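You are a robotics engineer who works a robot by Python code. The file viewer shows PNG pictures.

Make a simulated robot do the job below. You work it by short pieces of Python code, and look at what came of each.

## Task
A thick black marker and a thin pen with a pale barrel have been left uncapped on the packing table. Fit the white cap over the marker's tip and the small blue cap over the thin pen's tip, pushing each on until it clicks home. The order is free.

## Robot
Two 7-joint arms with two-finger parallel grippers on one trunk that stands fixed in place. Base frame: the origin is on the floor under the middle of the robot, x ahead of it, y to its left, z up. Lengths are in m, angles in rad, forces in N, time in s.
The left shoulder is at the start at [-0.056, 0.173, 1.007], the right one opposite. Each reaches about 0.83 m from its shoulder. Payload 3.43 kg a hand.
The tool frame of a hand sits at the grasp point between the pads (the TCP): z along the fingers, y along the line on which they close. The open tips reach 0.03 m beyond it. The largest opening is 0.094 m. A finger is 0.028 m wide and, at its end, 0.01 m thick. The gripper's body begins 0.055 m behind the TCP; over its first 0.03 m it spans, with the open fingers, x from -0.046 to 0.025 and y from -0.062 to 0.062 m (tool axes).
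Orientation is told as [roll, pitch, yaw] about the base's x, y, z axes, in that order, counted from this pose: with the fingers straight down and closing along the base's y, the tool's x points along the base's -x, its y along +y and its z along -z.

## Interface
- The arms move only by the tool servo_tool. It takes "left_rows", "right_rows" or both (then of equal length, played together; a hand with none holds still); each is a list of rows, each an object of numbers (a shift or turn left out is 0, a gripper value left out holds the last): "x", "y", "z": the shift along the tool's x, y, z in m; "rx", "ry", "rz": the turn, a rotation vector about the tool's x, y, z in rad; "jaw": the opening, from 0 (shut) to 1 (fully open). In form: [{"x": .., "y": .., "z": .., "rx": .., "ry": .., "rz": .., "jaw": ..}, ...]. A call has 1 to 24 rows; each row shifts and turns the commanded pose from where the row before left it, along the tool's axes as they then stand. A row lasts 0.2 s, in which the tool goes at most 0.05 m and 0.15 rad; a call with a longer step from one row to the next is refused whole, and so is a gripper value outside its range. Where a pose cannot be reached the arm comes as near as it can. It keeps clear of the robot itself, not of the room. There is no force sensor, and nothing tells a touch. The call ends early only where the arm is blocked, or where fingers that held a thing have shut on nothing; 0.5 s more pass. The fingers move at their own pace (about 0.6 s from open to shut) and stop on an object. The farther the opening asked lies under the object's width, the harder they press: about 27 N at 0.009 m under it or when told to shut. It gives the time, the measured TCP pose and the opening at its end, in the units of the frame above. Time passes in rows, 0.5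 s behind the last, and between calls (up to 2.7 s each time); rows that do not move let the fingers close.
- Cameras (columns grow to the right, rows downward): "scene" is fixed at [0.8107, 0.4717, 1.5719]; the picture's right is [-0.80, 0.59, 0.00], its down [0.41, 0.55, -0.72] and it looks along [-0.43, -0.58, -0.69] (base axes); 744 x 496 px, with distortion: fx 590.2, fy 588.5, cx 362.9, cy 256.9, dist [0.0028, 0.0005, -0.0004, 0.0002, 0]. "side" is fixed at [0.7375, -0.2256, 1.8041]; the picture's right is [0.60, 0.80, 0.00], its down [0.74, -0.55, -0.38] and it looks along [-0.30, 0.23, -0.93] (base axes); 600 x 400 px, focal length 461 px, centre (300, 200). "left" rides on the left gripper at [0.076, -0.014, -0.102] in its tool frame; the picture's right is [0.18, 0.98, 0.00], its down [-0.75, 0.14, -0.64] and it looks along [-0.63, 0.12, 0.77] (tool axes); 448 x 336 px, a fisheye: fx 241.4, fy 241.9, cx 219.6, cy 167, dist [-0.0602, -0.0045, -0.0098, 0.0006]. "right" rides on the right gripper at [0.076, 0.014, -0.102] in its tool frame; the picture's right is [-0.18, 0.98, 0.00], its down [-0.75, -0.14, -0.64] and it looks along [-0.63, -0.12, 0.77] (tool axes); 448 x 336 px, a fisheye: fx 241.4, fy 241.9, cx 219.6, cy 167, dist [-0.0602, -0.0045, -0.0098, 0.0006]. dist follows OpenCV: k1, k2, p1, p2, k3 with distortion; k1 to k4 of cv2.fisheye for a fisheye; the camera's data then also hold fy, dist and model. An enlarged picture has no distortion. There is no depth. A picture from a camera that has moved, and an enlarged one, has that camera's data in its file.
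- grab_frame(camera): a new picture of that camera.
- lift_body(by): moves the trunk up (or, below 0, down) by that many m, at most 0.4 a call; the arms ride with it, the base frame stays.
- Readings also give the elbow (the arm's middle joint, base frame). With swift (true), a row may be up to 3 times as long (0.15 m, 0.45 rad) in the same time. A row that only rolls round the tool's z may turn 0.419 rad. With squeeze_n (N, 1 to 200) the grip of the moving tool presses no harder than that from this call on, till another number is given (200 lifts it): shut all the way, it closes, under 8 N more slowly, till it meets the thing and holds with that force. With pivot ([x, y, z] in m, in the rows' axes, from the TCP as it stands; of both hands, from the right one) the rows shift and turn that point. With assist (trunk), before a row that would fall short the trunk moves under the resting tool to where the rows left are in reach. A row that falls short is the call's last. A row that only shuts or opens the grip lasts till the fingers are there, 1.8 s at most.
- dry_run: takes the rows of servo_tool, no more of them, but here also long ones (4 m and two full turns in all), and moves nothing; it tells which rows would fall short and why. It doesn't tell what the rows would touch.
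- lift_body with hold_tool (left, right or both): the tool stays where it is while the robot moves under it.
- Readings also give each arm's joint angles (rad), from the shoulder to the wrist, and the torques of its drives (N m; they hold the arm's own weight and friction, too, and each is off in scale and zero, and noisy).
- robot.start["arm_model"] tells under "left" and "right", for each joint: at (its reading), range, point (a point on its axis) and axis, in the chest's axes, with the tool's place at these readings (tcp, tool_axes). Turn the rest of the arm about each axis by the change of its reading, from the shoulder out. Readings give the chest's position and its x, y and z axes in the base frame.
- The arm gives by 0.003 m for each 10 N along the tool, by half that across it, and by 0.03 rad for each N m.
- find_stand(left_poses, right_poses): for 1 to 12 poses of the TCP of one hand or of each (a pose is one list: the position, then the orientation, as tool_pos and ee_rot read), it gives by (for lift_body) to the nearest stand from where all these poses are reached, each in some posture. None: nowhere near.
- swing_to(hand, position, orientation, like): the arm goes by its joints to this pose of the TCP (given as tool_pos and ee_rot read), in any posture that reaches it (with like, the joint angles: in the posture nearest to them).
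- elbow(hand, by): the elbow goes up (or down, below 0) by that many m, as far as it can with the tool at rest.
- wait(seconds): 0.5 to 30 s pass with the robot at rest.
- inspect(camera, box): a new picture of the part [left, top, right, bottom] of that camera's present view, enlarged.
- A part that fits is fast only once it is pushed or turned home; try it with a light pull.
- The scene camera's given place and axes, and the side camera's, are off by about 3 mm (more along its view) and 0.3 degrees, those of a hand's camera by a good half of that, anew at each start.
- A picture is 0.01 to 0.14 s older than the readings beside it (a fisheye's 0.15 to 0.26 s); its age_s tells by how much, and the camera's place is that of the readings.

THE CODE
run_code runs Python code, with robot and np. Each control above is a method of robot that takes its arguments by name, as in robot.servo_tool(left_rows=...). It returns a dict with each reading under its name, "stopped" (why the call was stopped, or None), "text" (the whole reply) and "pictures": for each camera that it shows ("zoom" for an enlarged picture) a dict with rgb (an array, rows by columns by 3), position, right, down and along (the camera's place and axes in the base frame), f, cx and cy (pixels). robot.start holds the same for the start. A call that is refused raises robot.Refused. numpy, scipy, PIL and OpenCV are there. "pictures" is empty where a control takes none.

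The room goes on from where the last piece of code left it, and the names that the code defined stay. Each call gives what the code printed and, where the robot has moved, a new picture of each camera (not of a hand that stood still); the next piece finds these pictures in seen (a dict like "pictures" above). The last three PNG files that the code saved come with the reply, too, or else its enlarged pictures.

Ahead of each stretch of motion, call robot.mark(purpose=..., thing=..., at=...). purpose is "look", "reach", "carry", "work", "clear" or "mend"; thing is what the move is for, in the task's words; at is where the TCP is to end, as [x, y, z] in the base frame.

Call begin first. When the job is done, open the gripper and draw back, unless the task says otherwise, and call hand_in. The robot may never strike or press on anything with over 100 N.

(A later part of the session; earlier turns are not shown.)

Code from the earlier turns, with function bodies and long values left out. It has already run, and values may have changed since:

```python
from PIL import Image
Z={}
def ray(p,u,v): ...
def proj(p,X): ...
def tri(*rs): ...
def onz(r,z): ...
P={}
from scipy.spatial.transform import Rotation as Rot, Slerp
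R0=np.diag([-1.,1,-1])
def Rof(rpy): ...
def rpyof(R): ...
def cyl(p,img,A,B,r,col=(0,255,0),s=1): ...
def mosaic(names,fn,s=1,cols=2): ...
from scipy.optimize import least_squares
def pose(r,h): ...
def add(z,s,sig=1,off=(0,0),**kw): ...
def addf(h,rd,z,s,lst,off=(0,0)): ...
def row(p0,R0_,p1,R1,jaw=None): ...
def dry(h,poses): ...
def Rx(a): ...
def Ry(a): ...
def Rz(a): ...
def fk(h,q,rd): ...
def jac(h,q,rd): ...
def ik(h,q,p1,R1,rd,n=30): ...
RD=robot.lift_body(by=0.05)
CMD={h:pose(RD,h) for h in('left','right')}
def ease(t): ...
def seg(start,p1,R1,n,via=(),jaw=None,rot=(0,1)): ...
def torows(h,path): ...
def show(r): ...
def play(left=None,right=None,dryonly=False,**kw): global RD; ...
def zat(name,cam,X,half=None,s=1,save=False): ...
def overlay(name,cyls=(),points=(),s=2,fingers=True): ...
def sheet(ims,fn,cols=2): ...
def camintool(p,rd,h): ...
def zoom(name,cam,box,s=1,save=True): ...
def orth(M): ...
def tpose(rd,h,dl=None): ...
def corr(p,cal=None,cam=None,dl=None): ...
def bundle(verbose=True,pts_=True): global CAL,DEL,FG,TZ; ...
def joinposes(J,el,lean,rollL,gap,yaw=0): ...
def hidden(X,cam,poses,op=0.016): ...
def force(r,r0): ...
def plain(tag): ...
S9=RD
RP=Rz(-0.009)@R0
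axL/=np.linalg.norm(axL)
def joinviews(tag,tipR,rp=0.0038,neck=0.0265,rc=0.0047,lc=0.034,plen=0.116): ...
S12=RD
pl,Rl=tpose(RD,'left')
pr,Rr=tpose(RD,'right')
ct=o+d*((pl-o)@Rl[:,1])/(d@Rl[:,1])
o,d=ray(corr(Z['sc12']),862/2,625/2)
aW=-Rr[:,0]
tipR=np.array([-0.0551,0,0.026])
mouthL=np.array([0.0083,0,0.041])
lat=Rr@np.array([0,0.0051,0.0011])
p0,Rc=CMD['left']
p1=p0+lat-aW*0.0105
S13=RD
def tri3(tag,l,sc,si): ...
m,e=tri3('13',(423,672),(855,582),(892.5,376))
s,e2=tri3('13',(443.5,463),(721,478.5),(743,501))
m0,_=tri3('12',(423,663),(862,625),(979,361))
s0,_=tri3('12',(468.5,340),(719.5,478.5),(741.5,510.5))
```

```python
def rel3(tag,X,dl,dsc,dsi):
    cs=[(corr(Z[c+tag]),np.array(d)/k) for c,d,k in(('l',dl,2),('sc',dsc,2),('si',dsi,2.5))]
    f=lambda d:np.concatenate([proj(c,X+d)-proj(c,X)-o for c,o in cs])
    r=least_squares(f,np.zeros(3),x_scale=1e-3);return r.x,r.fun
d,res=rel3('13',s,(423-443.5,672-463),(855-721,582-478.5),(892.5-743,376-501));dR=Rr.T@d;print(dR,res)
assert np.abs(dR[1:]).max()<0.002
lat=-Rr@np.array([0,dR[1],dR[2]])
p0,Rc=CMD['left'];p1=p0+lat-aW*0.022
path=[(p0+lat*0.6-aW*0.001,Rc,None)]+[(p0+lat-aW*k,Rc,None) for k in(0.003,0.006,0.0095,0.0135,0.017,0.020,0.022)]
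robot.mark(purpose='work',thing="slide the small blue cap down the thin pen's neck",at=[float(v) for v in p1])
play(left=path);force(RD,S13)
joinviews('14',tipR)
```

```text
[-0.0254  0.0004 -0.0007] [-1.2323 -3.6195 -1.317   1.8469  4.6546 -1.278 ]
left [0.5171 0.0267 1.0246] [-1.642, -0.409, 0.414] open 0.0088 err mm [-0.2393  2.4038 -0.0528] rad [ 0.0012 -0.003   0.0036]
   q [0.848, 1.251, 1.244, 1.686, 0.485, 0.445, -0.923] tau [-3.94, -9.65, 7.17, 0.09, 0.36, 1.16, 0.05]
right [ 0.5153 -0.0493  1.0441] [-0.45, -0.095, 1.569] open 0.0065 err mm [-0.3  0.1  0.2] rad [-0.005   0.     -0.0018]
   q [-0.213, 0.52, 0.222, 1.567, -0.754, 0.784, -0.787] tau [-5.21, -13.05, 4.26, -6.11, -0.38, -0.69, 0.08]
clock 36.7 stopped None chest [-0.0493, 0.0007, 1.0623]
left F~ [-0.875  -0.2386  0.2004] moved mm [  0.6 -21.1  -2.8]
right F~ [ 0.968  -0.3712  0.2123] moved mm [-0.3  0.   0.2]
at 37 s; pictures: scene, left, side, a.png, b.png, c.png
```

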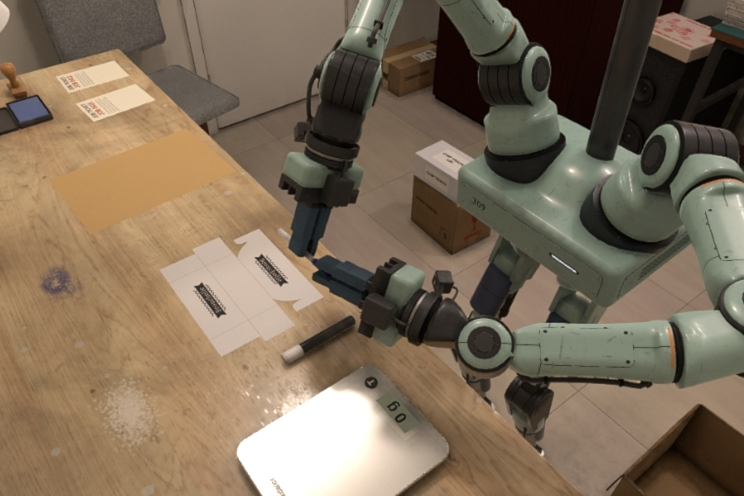

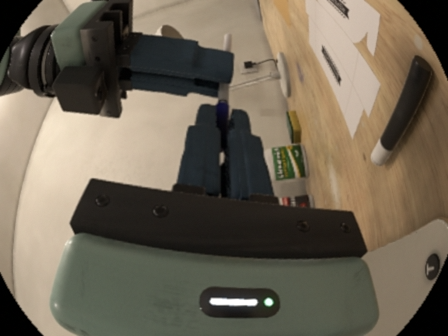

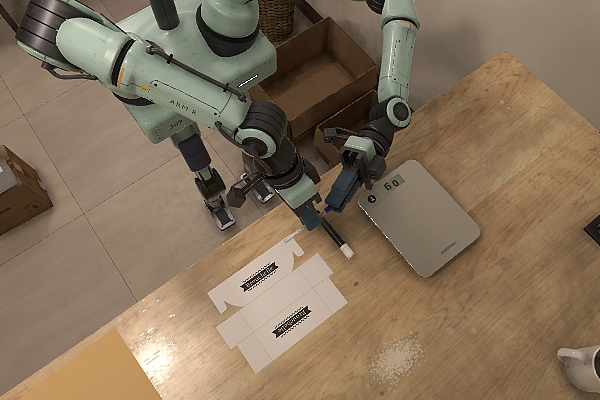

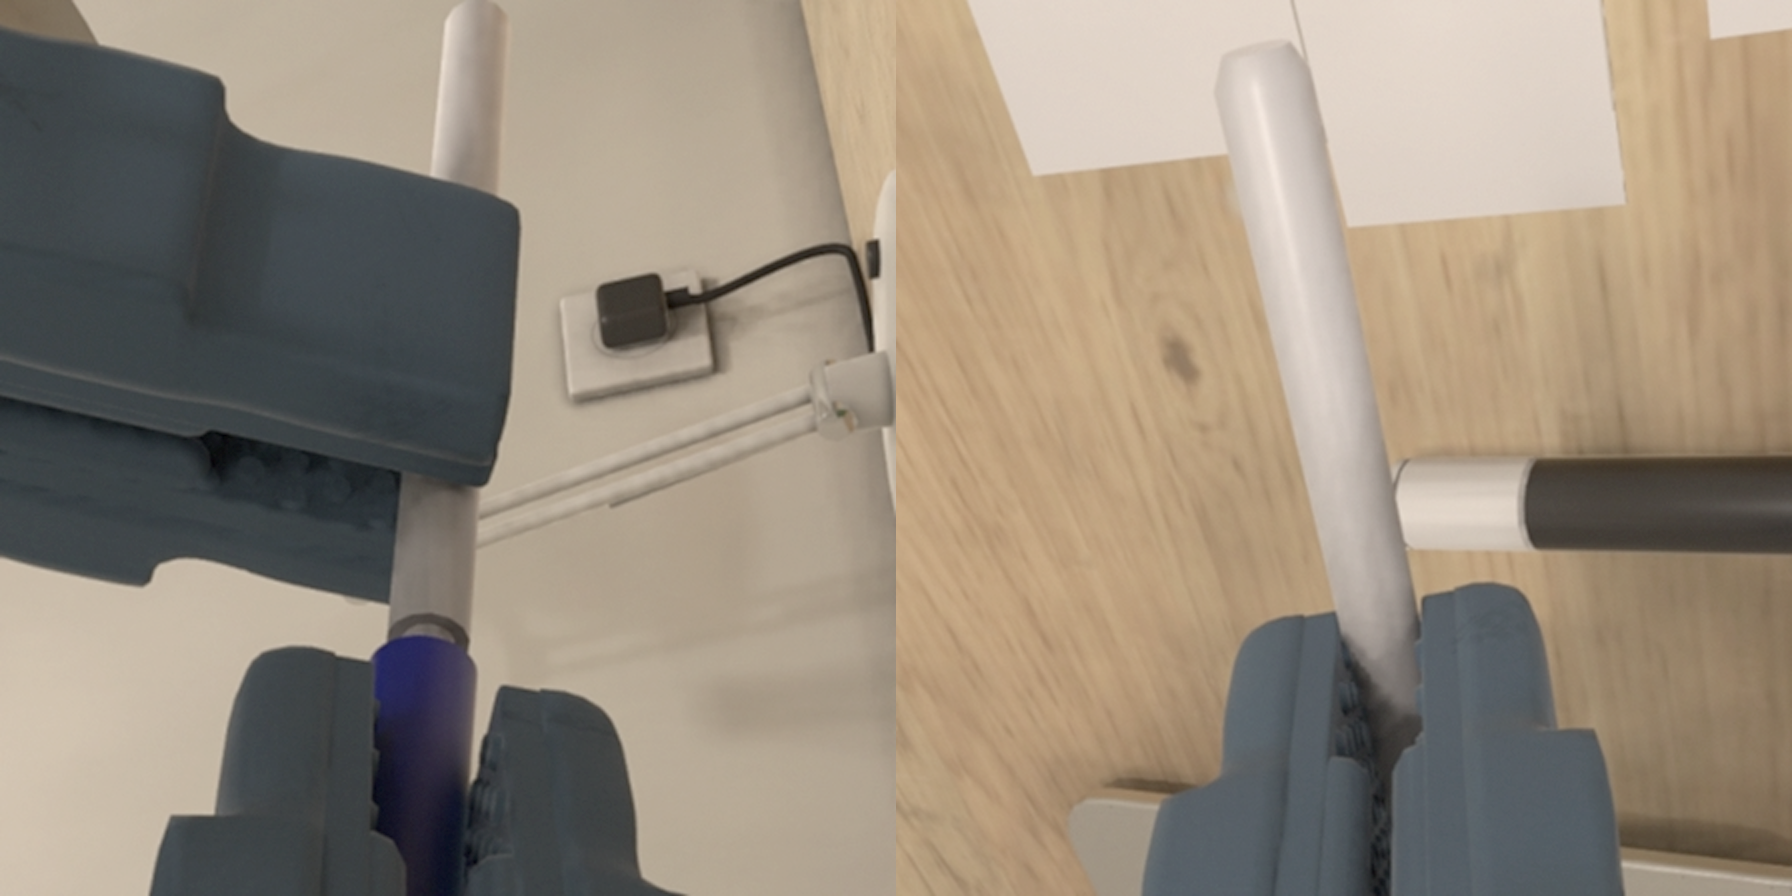

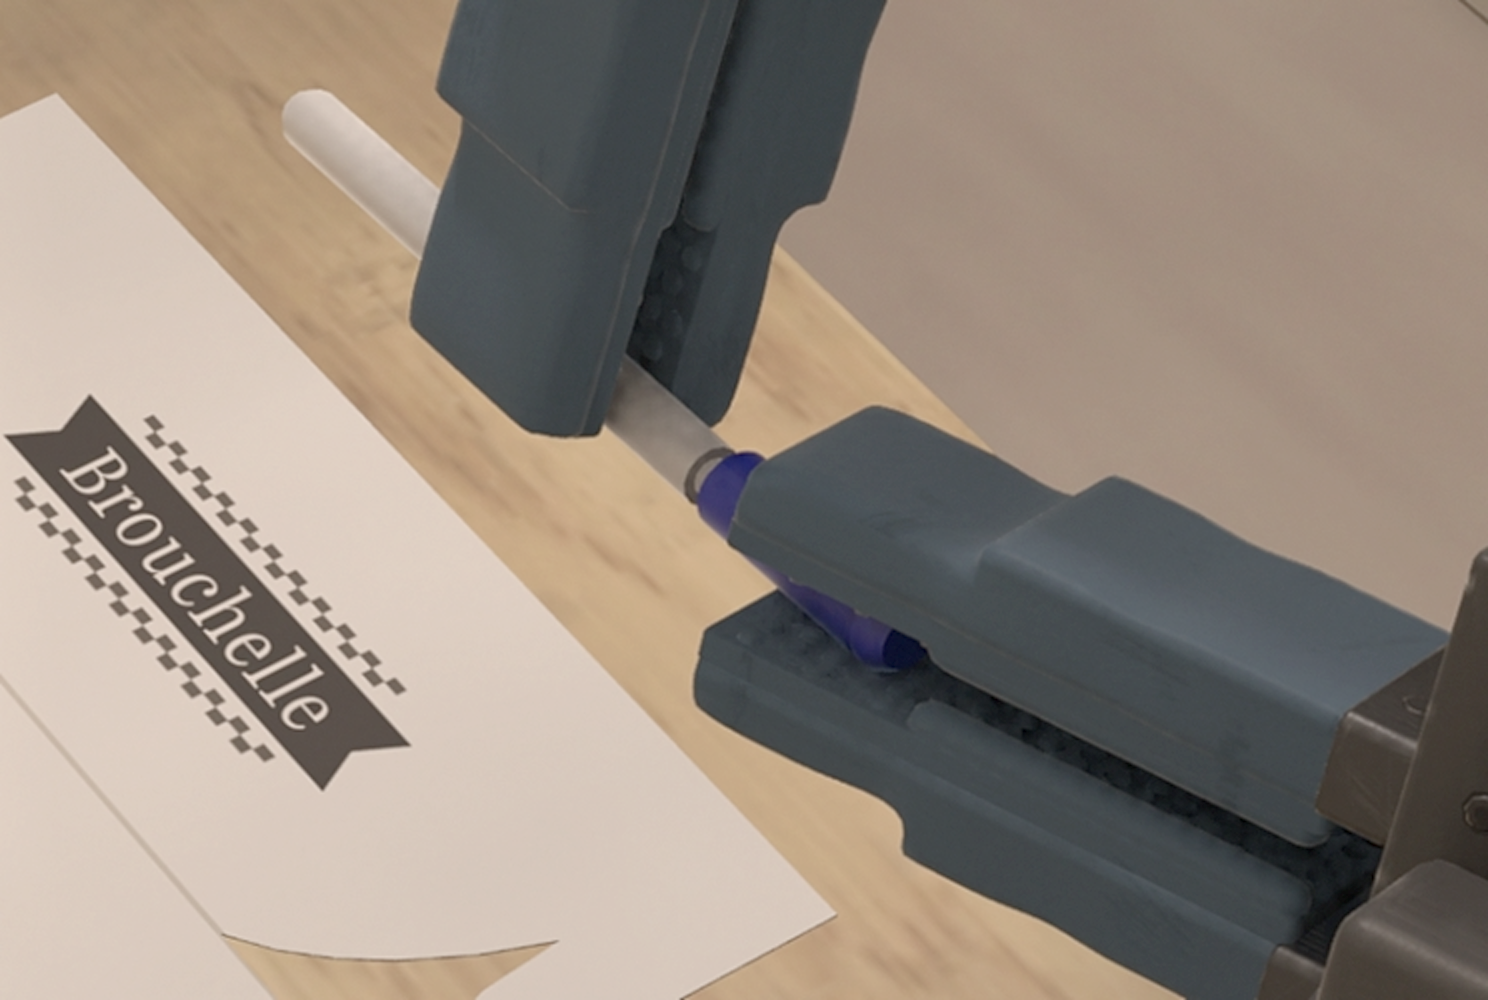

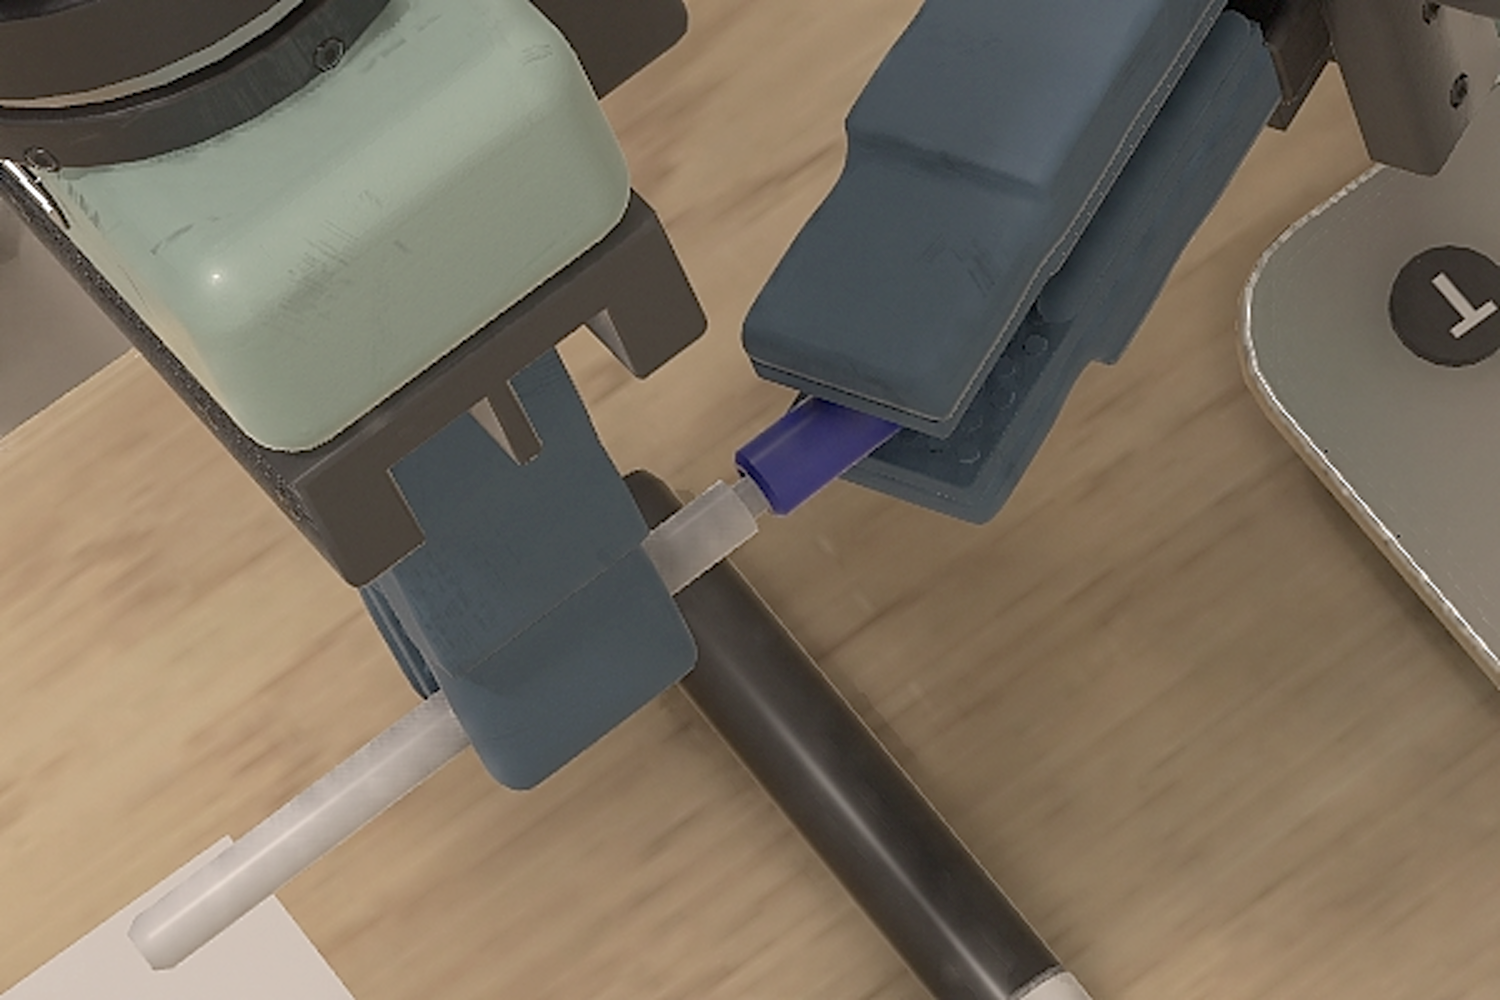

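```python
S14=RD
lat=Rr@np.array([0,-0.0008,0.0013])
p0,Rc=CMD['left'];p1=p0+lat-aW*0.018
robot.mark(purpose='work',thing="push the small blue cap home on the thin pen",at=[float(v) for v in p1])
play(left=seg(CMD['left'],p1,Rc,7,via=[p0+lat*0.7-aW*0.004]));force(RD,S14)
joinviews('15',tipR)
```

```text
left [0.5187 0.0168 1.0219] [-1.644, -0.408, 0.422] open 0.0088 err mm [ 0.0756 10.3443 -0.2243] rad [-0.0009 -0.0028  0.0108]
   q [0.831, 1.272, 1.248, 1.686, 0.487, 0.412, -0.935] tau [-8.11, -8.08, 6.9, 3.55, 0.03, 1.45, 0.0]
right [ 0.516  -0.0567  1.0429] [-0.448, -0.079, 1.557] open 0.0065 err mm [ 0.4 -7.3 -1. ] rad [-0.021   0.0021 -0.0136]
   q [-0.213, 0.518, 0.211, 1.567, -0.764, 0.792, -0.782] tau [-12.59, -11.13, 10.21, -5.46, 1.07, -2.39, 0.13]
clock 38.4 stopped None chest [-0.0493, 0.0007, 1.0623]
left F~ [-1.8187 -8.4097 -1.1168] moved mm [ 1.6 -9.9 -2.7]
right F~ [-1.2937 13.2907  1.2035] moved mm [ 0.7 -7.4 -1.2]
at 38 s; pictures: scene, right, left, side, a.png, b.png, c.png
```

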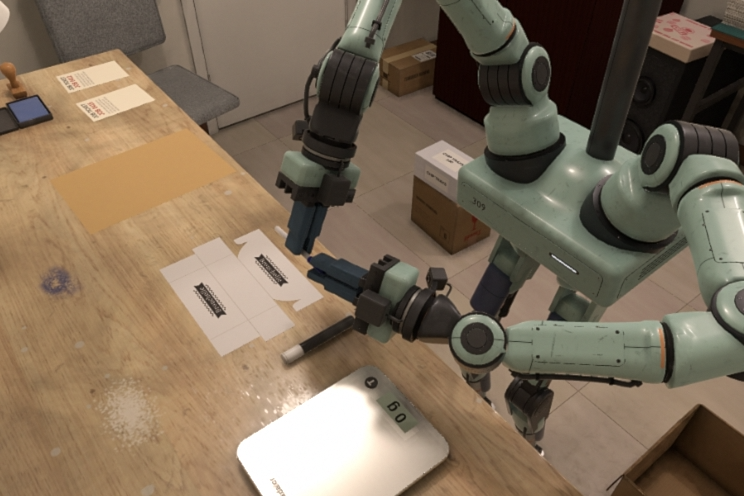

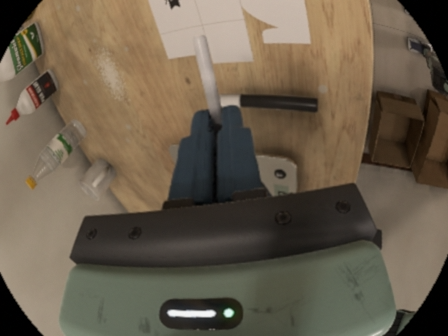

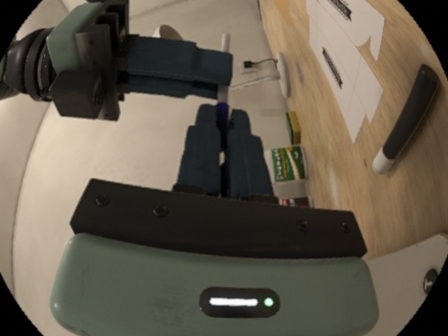

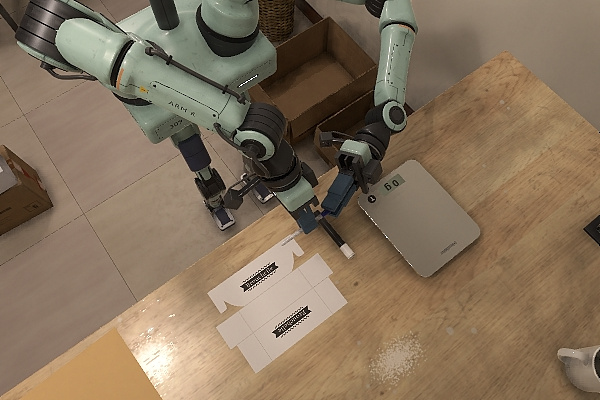

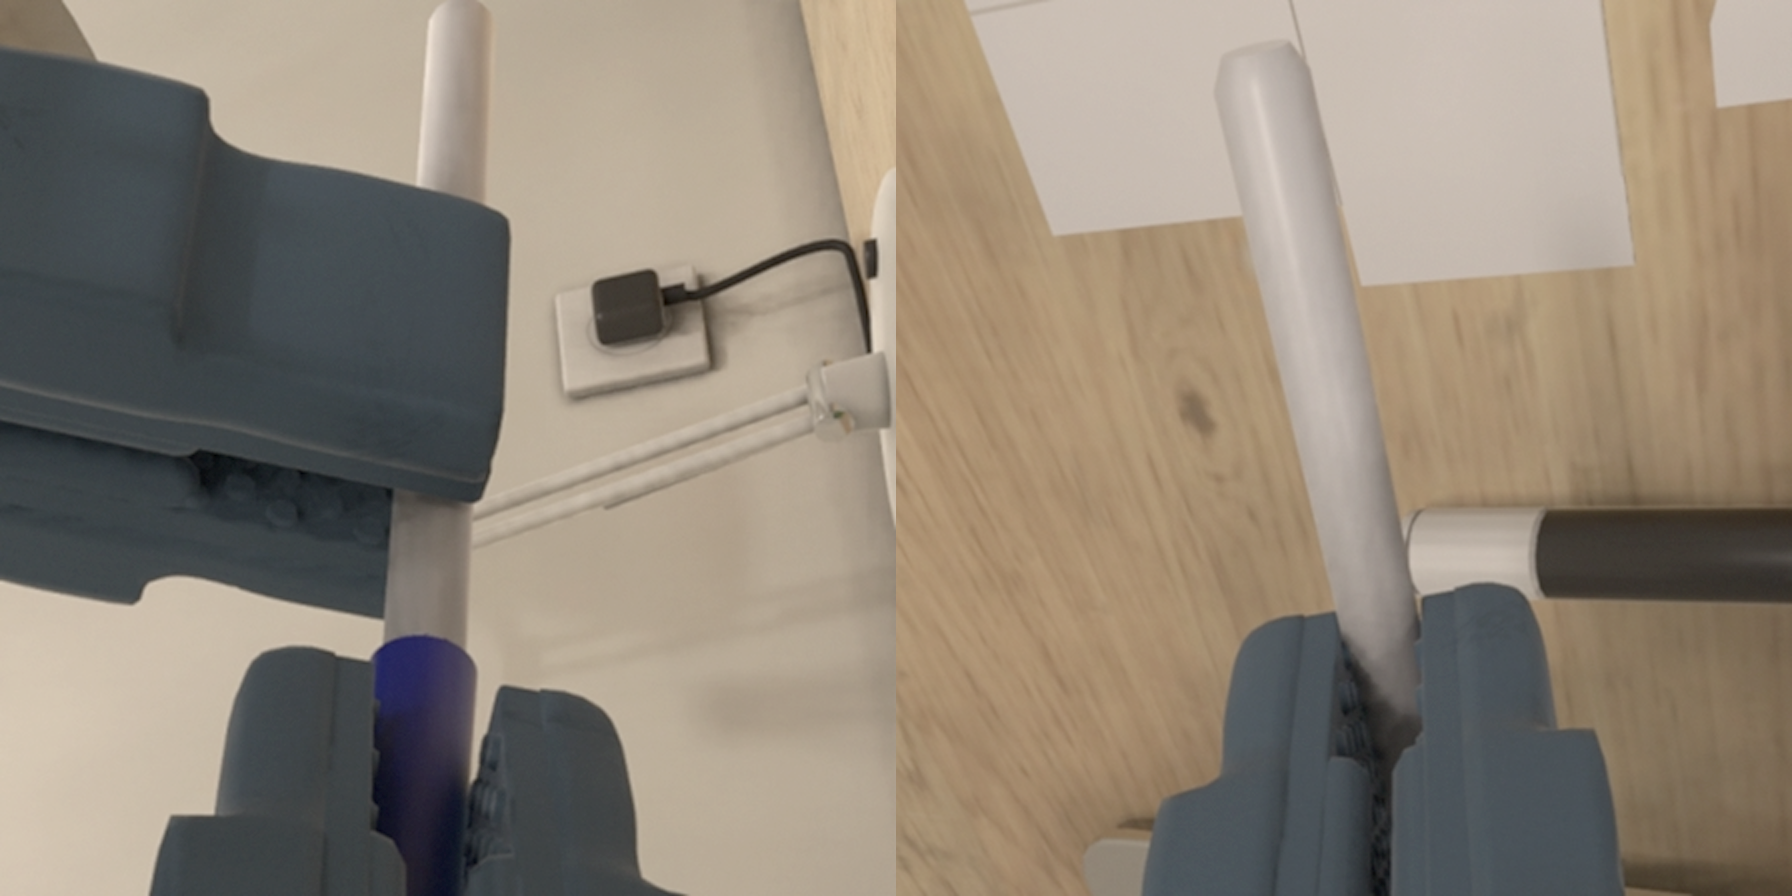

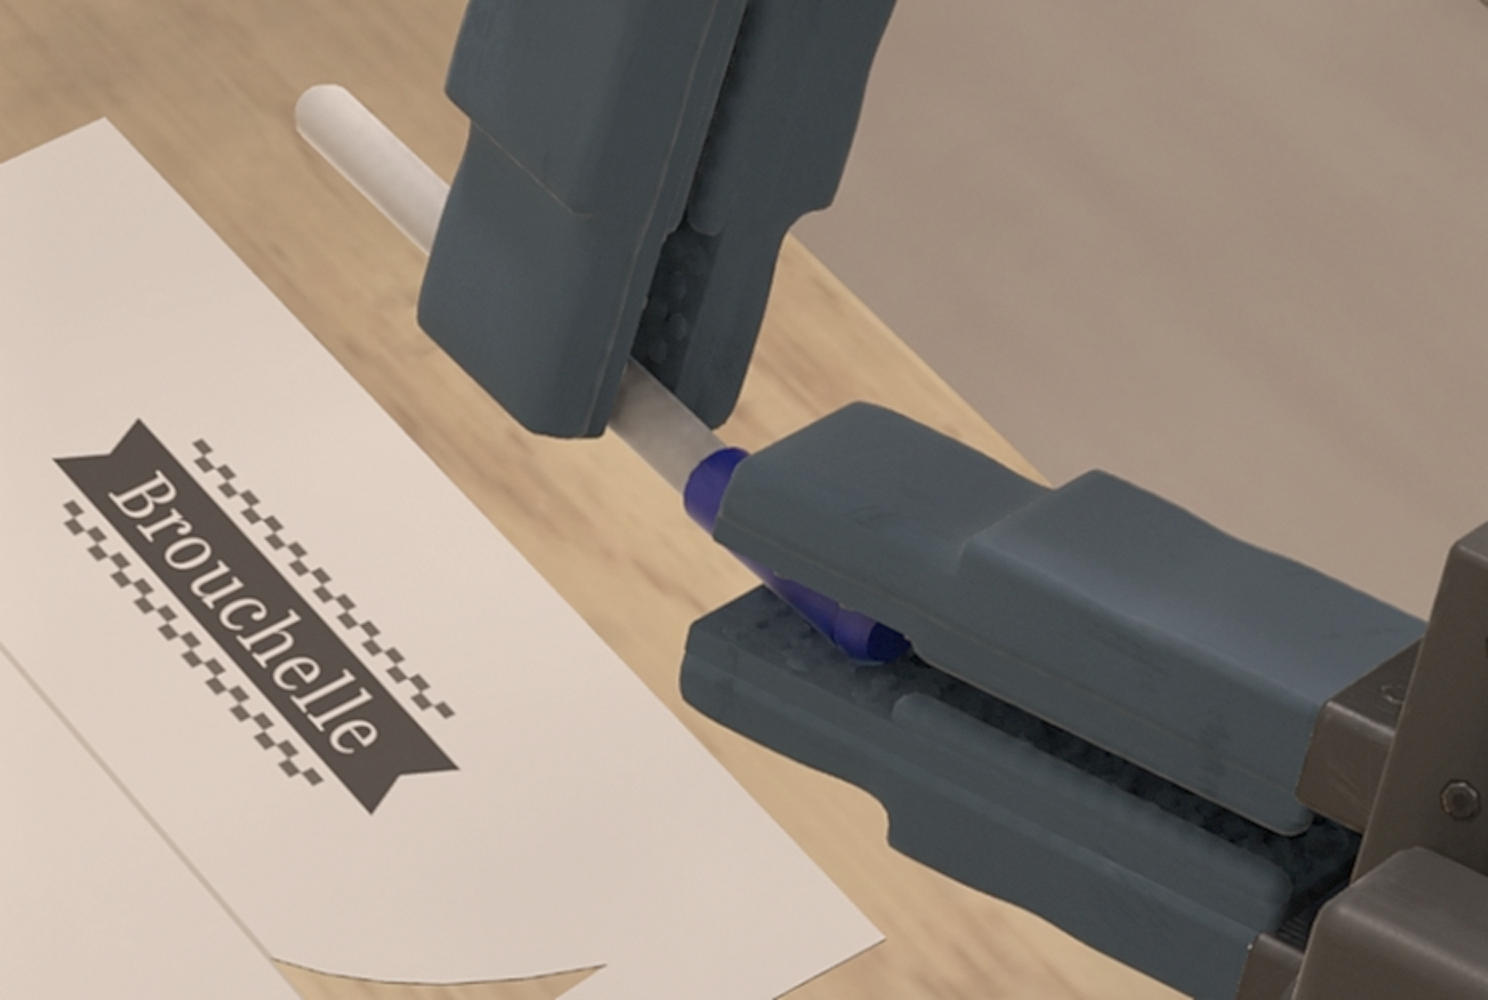

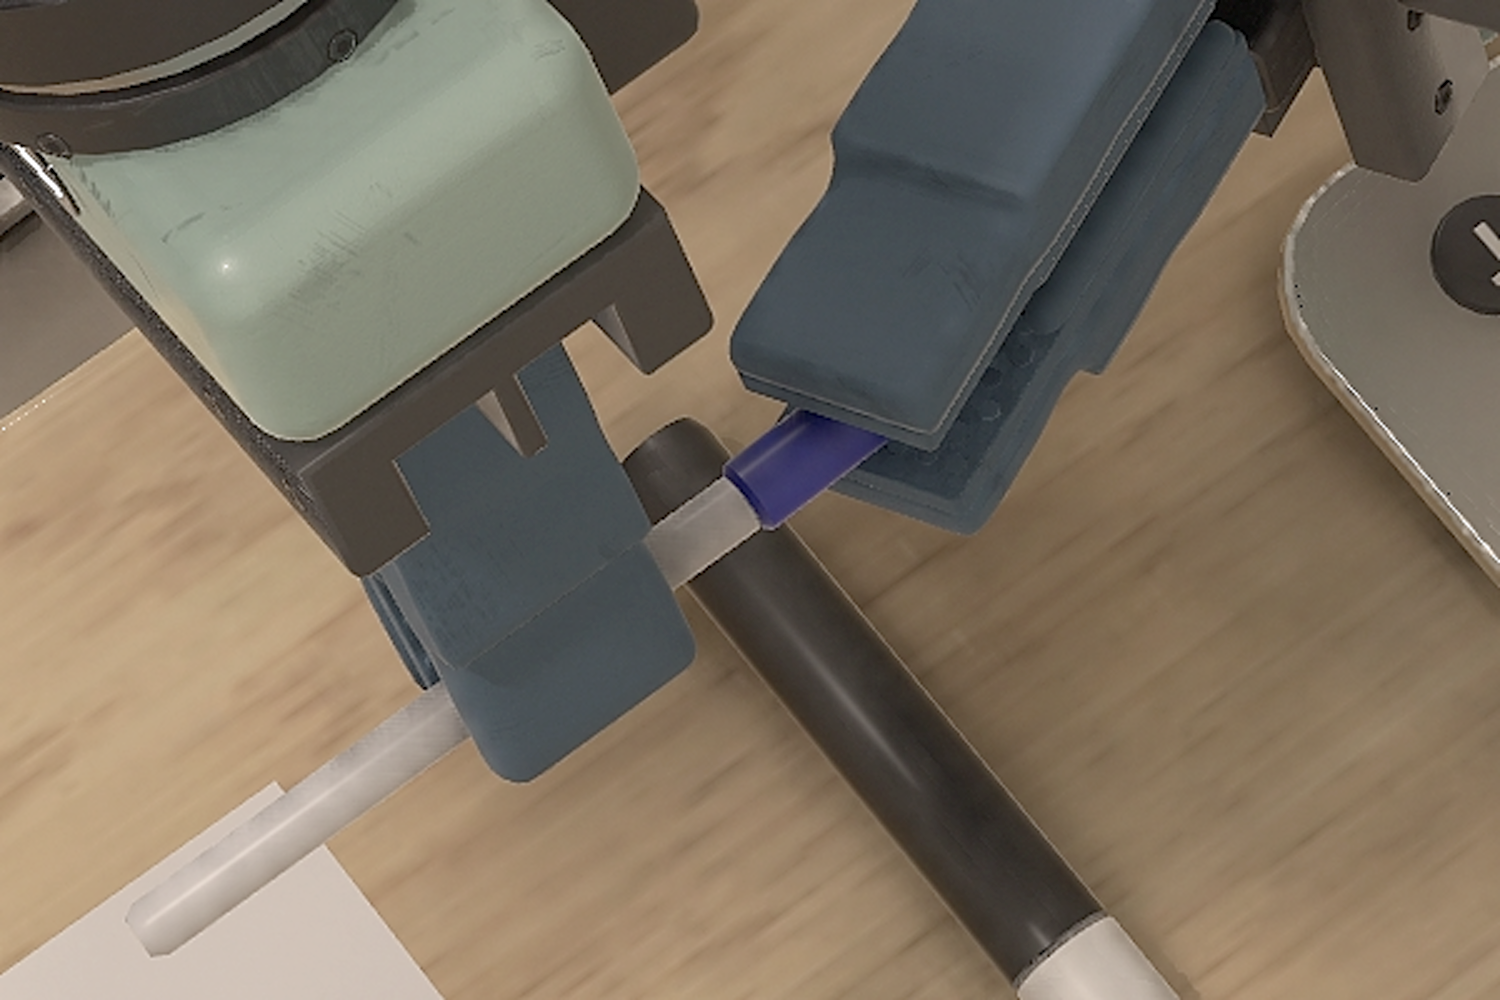

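```python
def crop(name,u,v,half,k):
    im=Image.fromarray((255*(Z[name]['rgb']/255.)**0.6).astype(np.uint8))
    return np.array(im.crop((int(u-half),int(v-half),int(u+half),int(v+half))).resize((2*half*k,2*half*k),Image.BICUBIC))
pr,Rr_=tpose(RD,'right');X=pr+Rr_@[-0.029,0,0.026]
zat('z1','side',X,12);zat('z2','scene',X,14);zat('z3','left',X,12)
sheet([crop('si14',750/2.5,497/2.5,30,10),crop('si15',745/2.5,500/2.5,30,10),crop('si6',745/2.5,495/2.5,30,10)],'a.png',3)
sheet([overlay(n,s=1,fingers=False) for n in('z1','z2','z3')],'b.png',3)
```

```text
at 38 s; pictures: a.png
```

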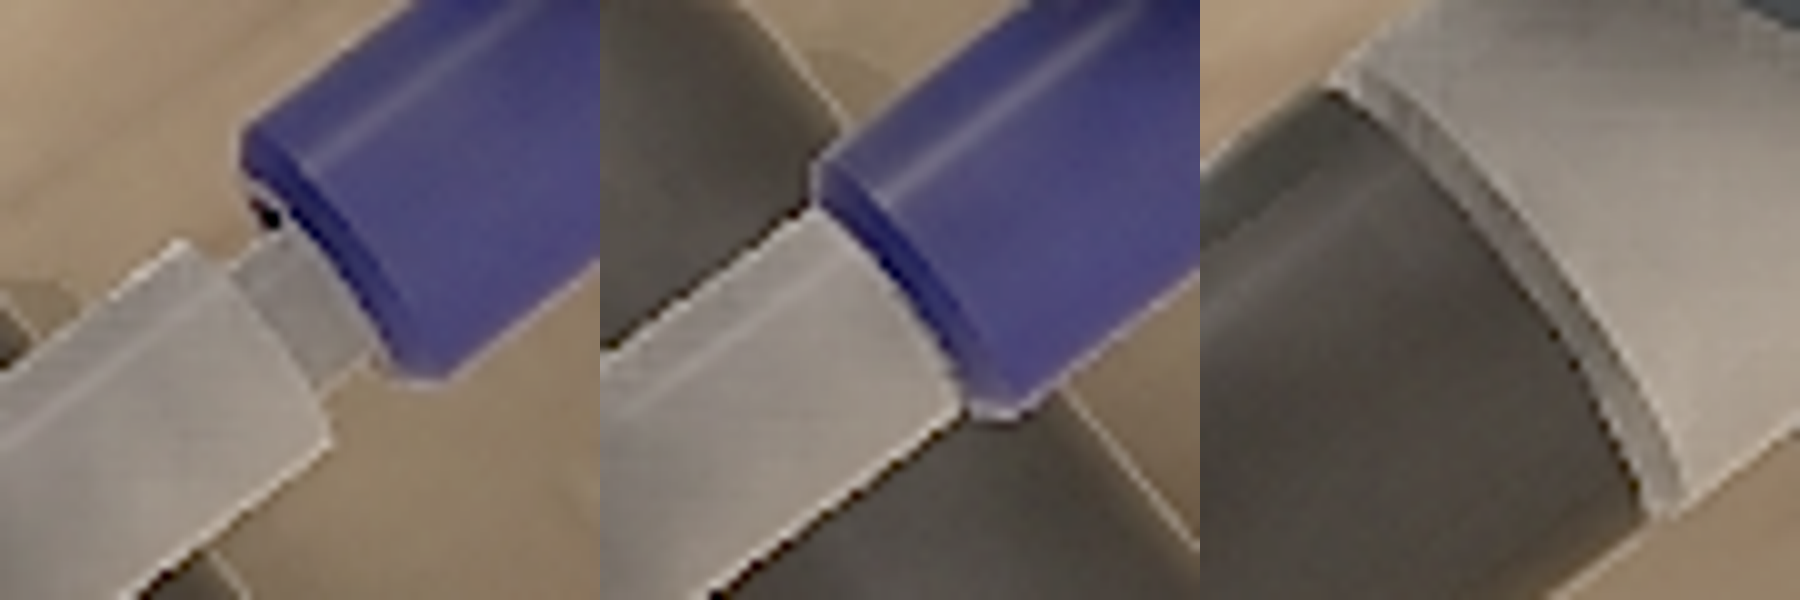

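```python
S15=RD
lat=Rr@np.array([0,0.0002,-0.0008])
p0,Rc=CMD['left'];p1=p0+lat+aW*0.019
robot.mark(purpose='work',thing="light pull on the small blue cap",at=[float(v) for v in p1])
play(left=seg(CMD['left'],p1,Rc,5));force(RD,S14)
joinviews('16',tipR)
pr,Rr_=tpose(RD,'right');u,v=proj(corr(Z['si16']),pr+Rr_@[-0.029,0,0.026])
sheet([crop('si15',745/2.5,500/2.5,30,10),crop('si16',u,v,30,10)],'b.png',3)
```

```text
left [0.5193 0.0266 1.0251] [-1.645, -0.408, 0.415] open 0.0088 err mm [1.2029 1.2903 0.5407] rad [-0.0017 -0.0031  0.0034]
   q [0.846, 1.255, 1.243, 1.682, 0.483, 0.447, -0.922] tau [-2.59, -9.69, 7.02, -0.39, 0.35, 0.72, 0.03]
right [ 0.5149 -0.0482  1.0435] [-0.449, -0.101, 1.573] open 0.0065 err mm [-0.7  1.2 -0.4] rad [0.001  0.001  0.0023]
   q [-0.211, 0.52, 0.223, 1.569, -0.75, 0.78, -0.792] tau [-3.51, -14.14, 3.17, -6.28, -0.65, -0.43, 0.05]
clock 40.0 stopped None chest [-0.0494, 0.0007, 1.0623]
left F~ [-0.2429  2.3484 -0.4626] moved mm [ 2.2 -0.1  0.5]
right F~ [-0.6026 -3.3669  0.855 ] moved mm [-0.4  1.1 -0.6]
at 40 s; pictures: scene, right, left, side, a.png, c.png, b.png
```

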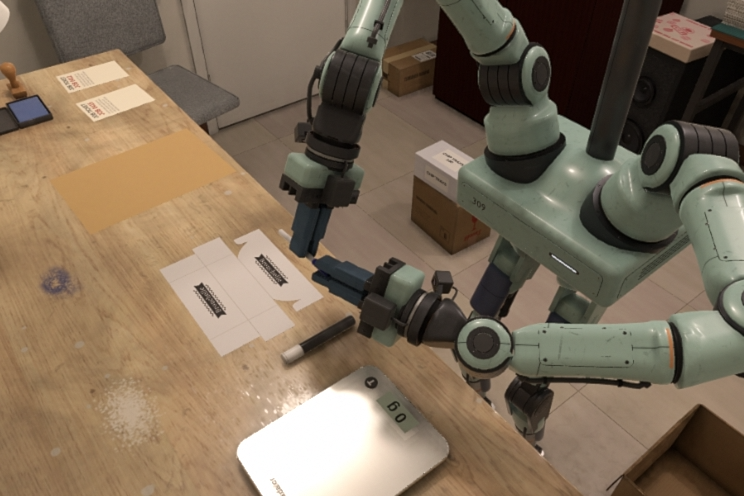

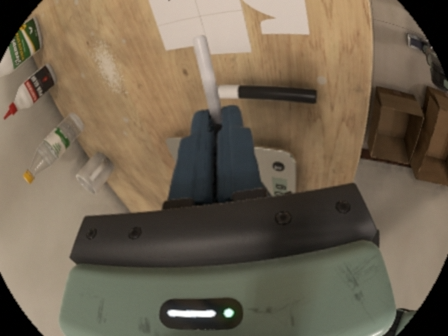

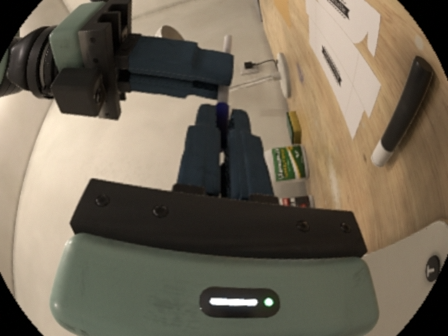

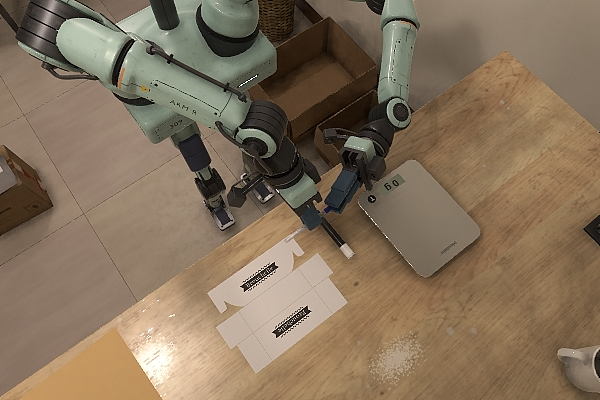

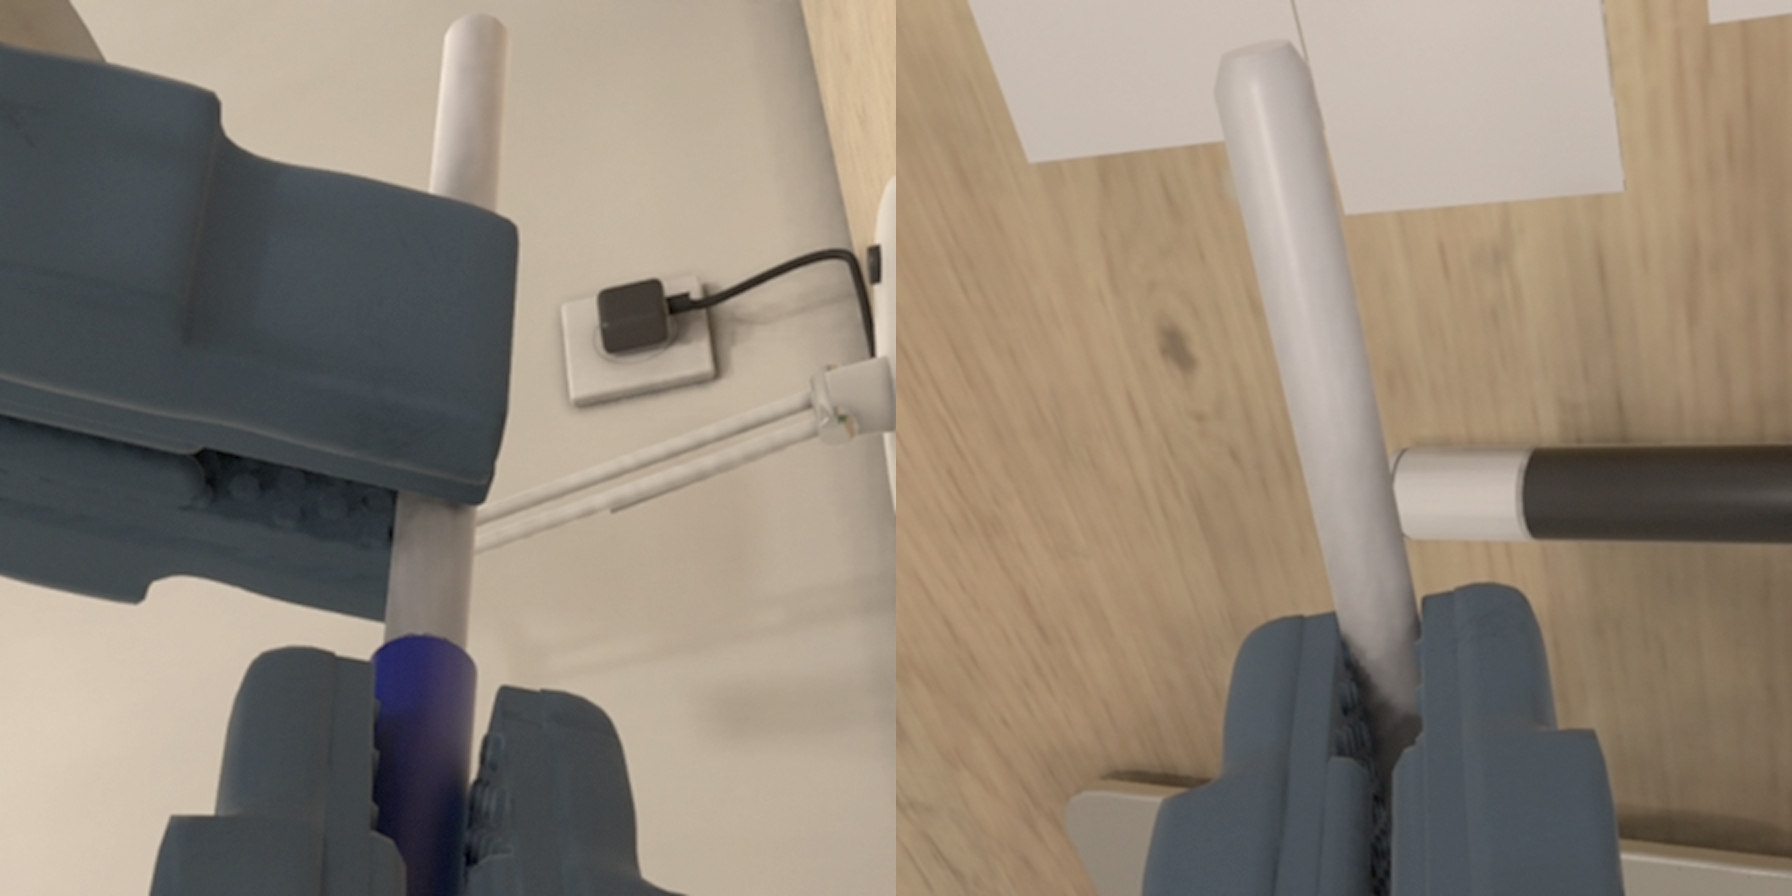

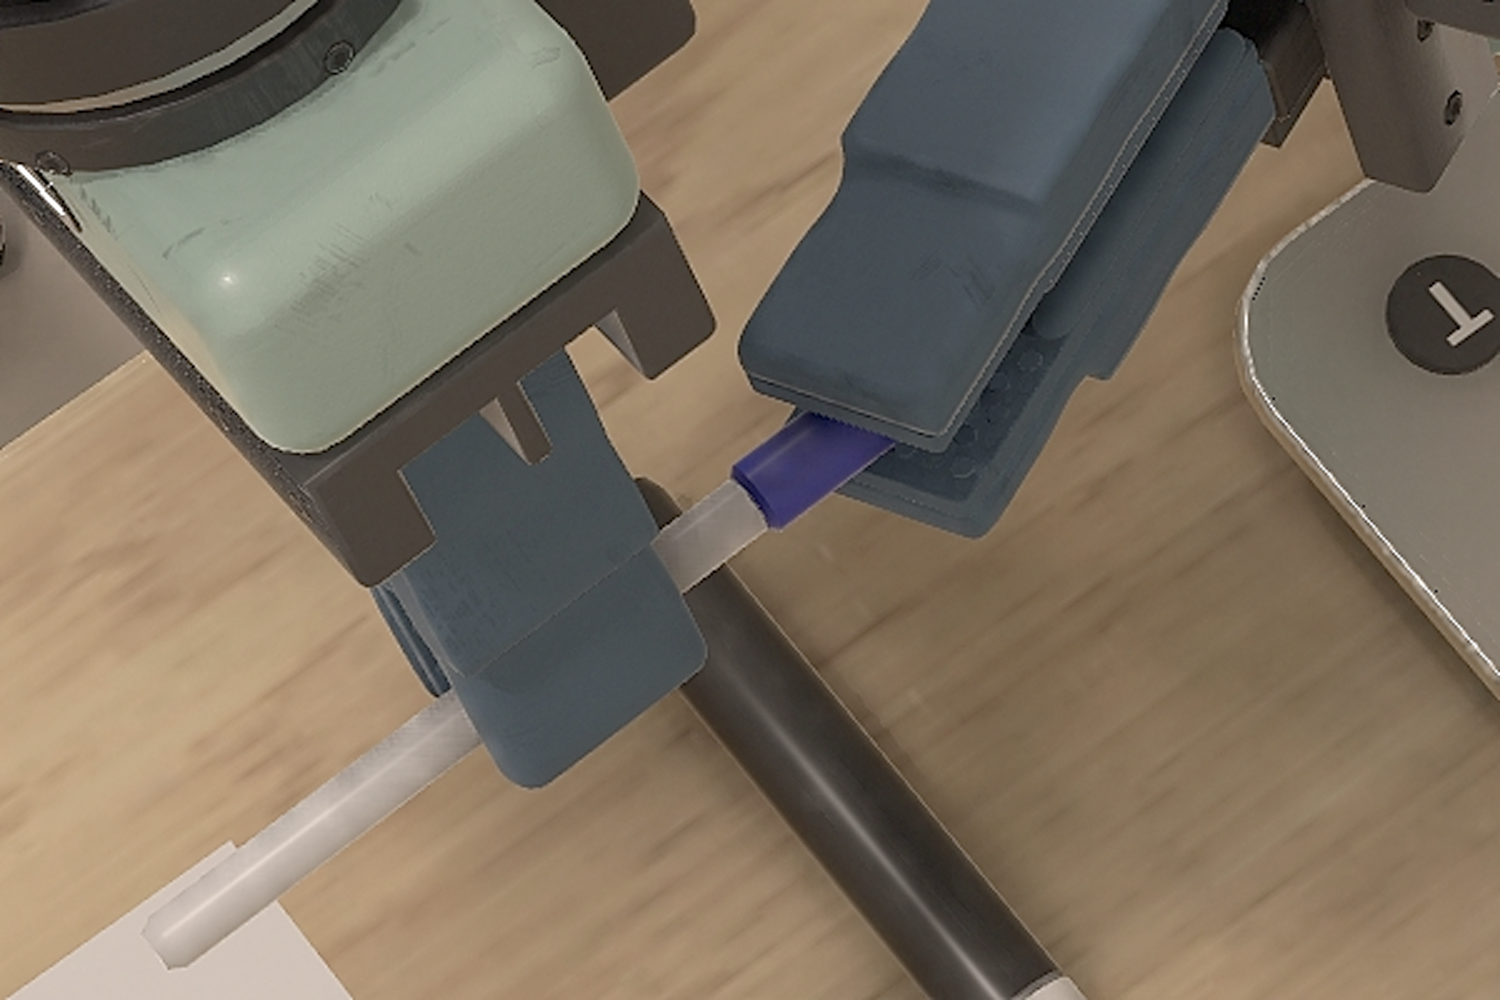

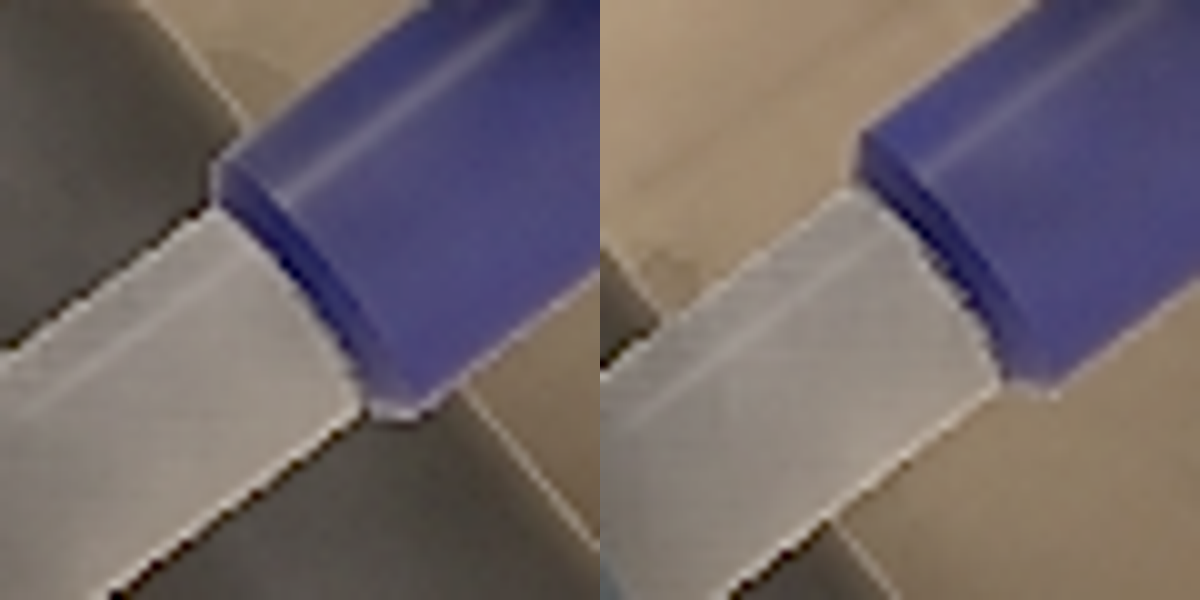

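```python
p0,Rc=CMD['left'];p1=p0+aW*0.035
robot.mark(purpose='clear',thing="let go of the small blue cap",at=[float(v) for v in p1])
play(left=[(p0,Rc,0.4)]+seg(CMD['left'],p1,Rc,2))
n=20
dP=np.array([0.541,-0.3311,0.9115])
pR=seg(CMD['right'],dP+[0,0,0.005],RP,n-2,via=[CMD['right'][0]-aW*0.08,dP+[0,0,0.12]],rot=(0.05,0.92))+[(dP+[0,0,0.0015],RP,None),(dP,RP,None)]
pe=np.array([0.47,0.17,1.10]);Re=Slerp([0,1],Rot.from_matrix([Rc,R0]))(0.4).as_matrix()
pL=seg(CMD['left'],pe,Re,10,jaw=(0.4,1.0))+[(pe,Re,None)]*(n-10)
robot.mark(purpose='carry',thing="the capped thin pen back to the table (the left hand draws back)",at=[float(v) for v in dP])
play(left=pL,right=pR);force(RD,S9)
zat('r17','right',[0.53,-0.315,0.885],85);zat('sc17p','scene',[0.55,-0.32,0.89])
cy=[(P['pback'],P['psh'],0.004)];pp=[P['card4'],P['card5'],P['card6']]
sheet([overlay('r17',cy,pp)],'a.png');sheet([overlay('sc17p',cy,pp)],'b.png')
```

```text
left [0.5171 0.0611 1.0274] [-1.643, -0.409, 0.411] open 0.0378 err mm [-0.9983  0.9485 -0.4832] rad [ 0.0003 -0.0033  0.0002]
   q [0.906, 1.21, 1.237, 1.663, 0.476, 0.536, -0.892] tau [-2.95, -10.0, 7.21, -0.49, 0.48, 0.81, 0.04]
right [ 0.5154 -0.0494  1.043 ] [-0.449, -0.098, 1.571] open 0.0065 err mm [-0.2  0.  -0.9] rad [-0.002   0.001   0.0003]
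   q [-0.211, 0.518, 0.222, 1.569, -0.752, 0.78, -0.791] tau [-5.57, -12.59, 4.39, -5.84, -0.31, -0.51, 0.06]
clock 41.4 stopped None chest [-0.0493, 0.0006, 1.0623]
left [0.4701 0.1721 1.0979] [-0.943, -0.335, 0.157] open 0.0938 err mm [ 0.1  2.1 -2.1] rad [ 0.0007 -0.0047 -0.0002]
   q [0.909, 0.452, 0.963, 1.621, 0.3, 0.895, -0.34] tau [-2.68, -8.94, 4.72, -5.11, 0.67, 0.0, 0.03]
right [ 0.5403 -0.3301  0.9121] [0.002, 0.002, -0.006] open 0.0065 err mm [-0.7  1.   0.6] rad [0.002 0.002 0.003]
   q [0.175, 0.878, -0.065, 0.925, -0.293, 1.208, -0.133] tau [-6.22, -16.72, 2.34, -5.51, -0.11, -0.18, 0.07]
clock 45.7 stopped None chest [-0.0493, 0.0007, 1.0623]
left F~ [ 0.2771 -3.2679 -4.5132] moved mm [-181.3  -29.2  157.9]
right F~ [-1.3903  0.5615  0.4145] moved mm [ -2.3   0.  -15.4]
at 46 s; pictures: scene, right, left, side, a.png, b.png
```

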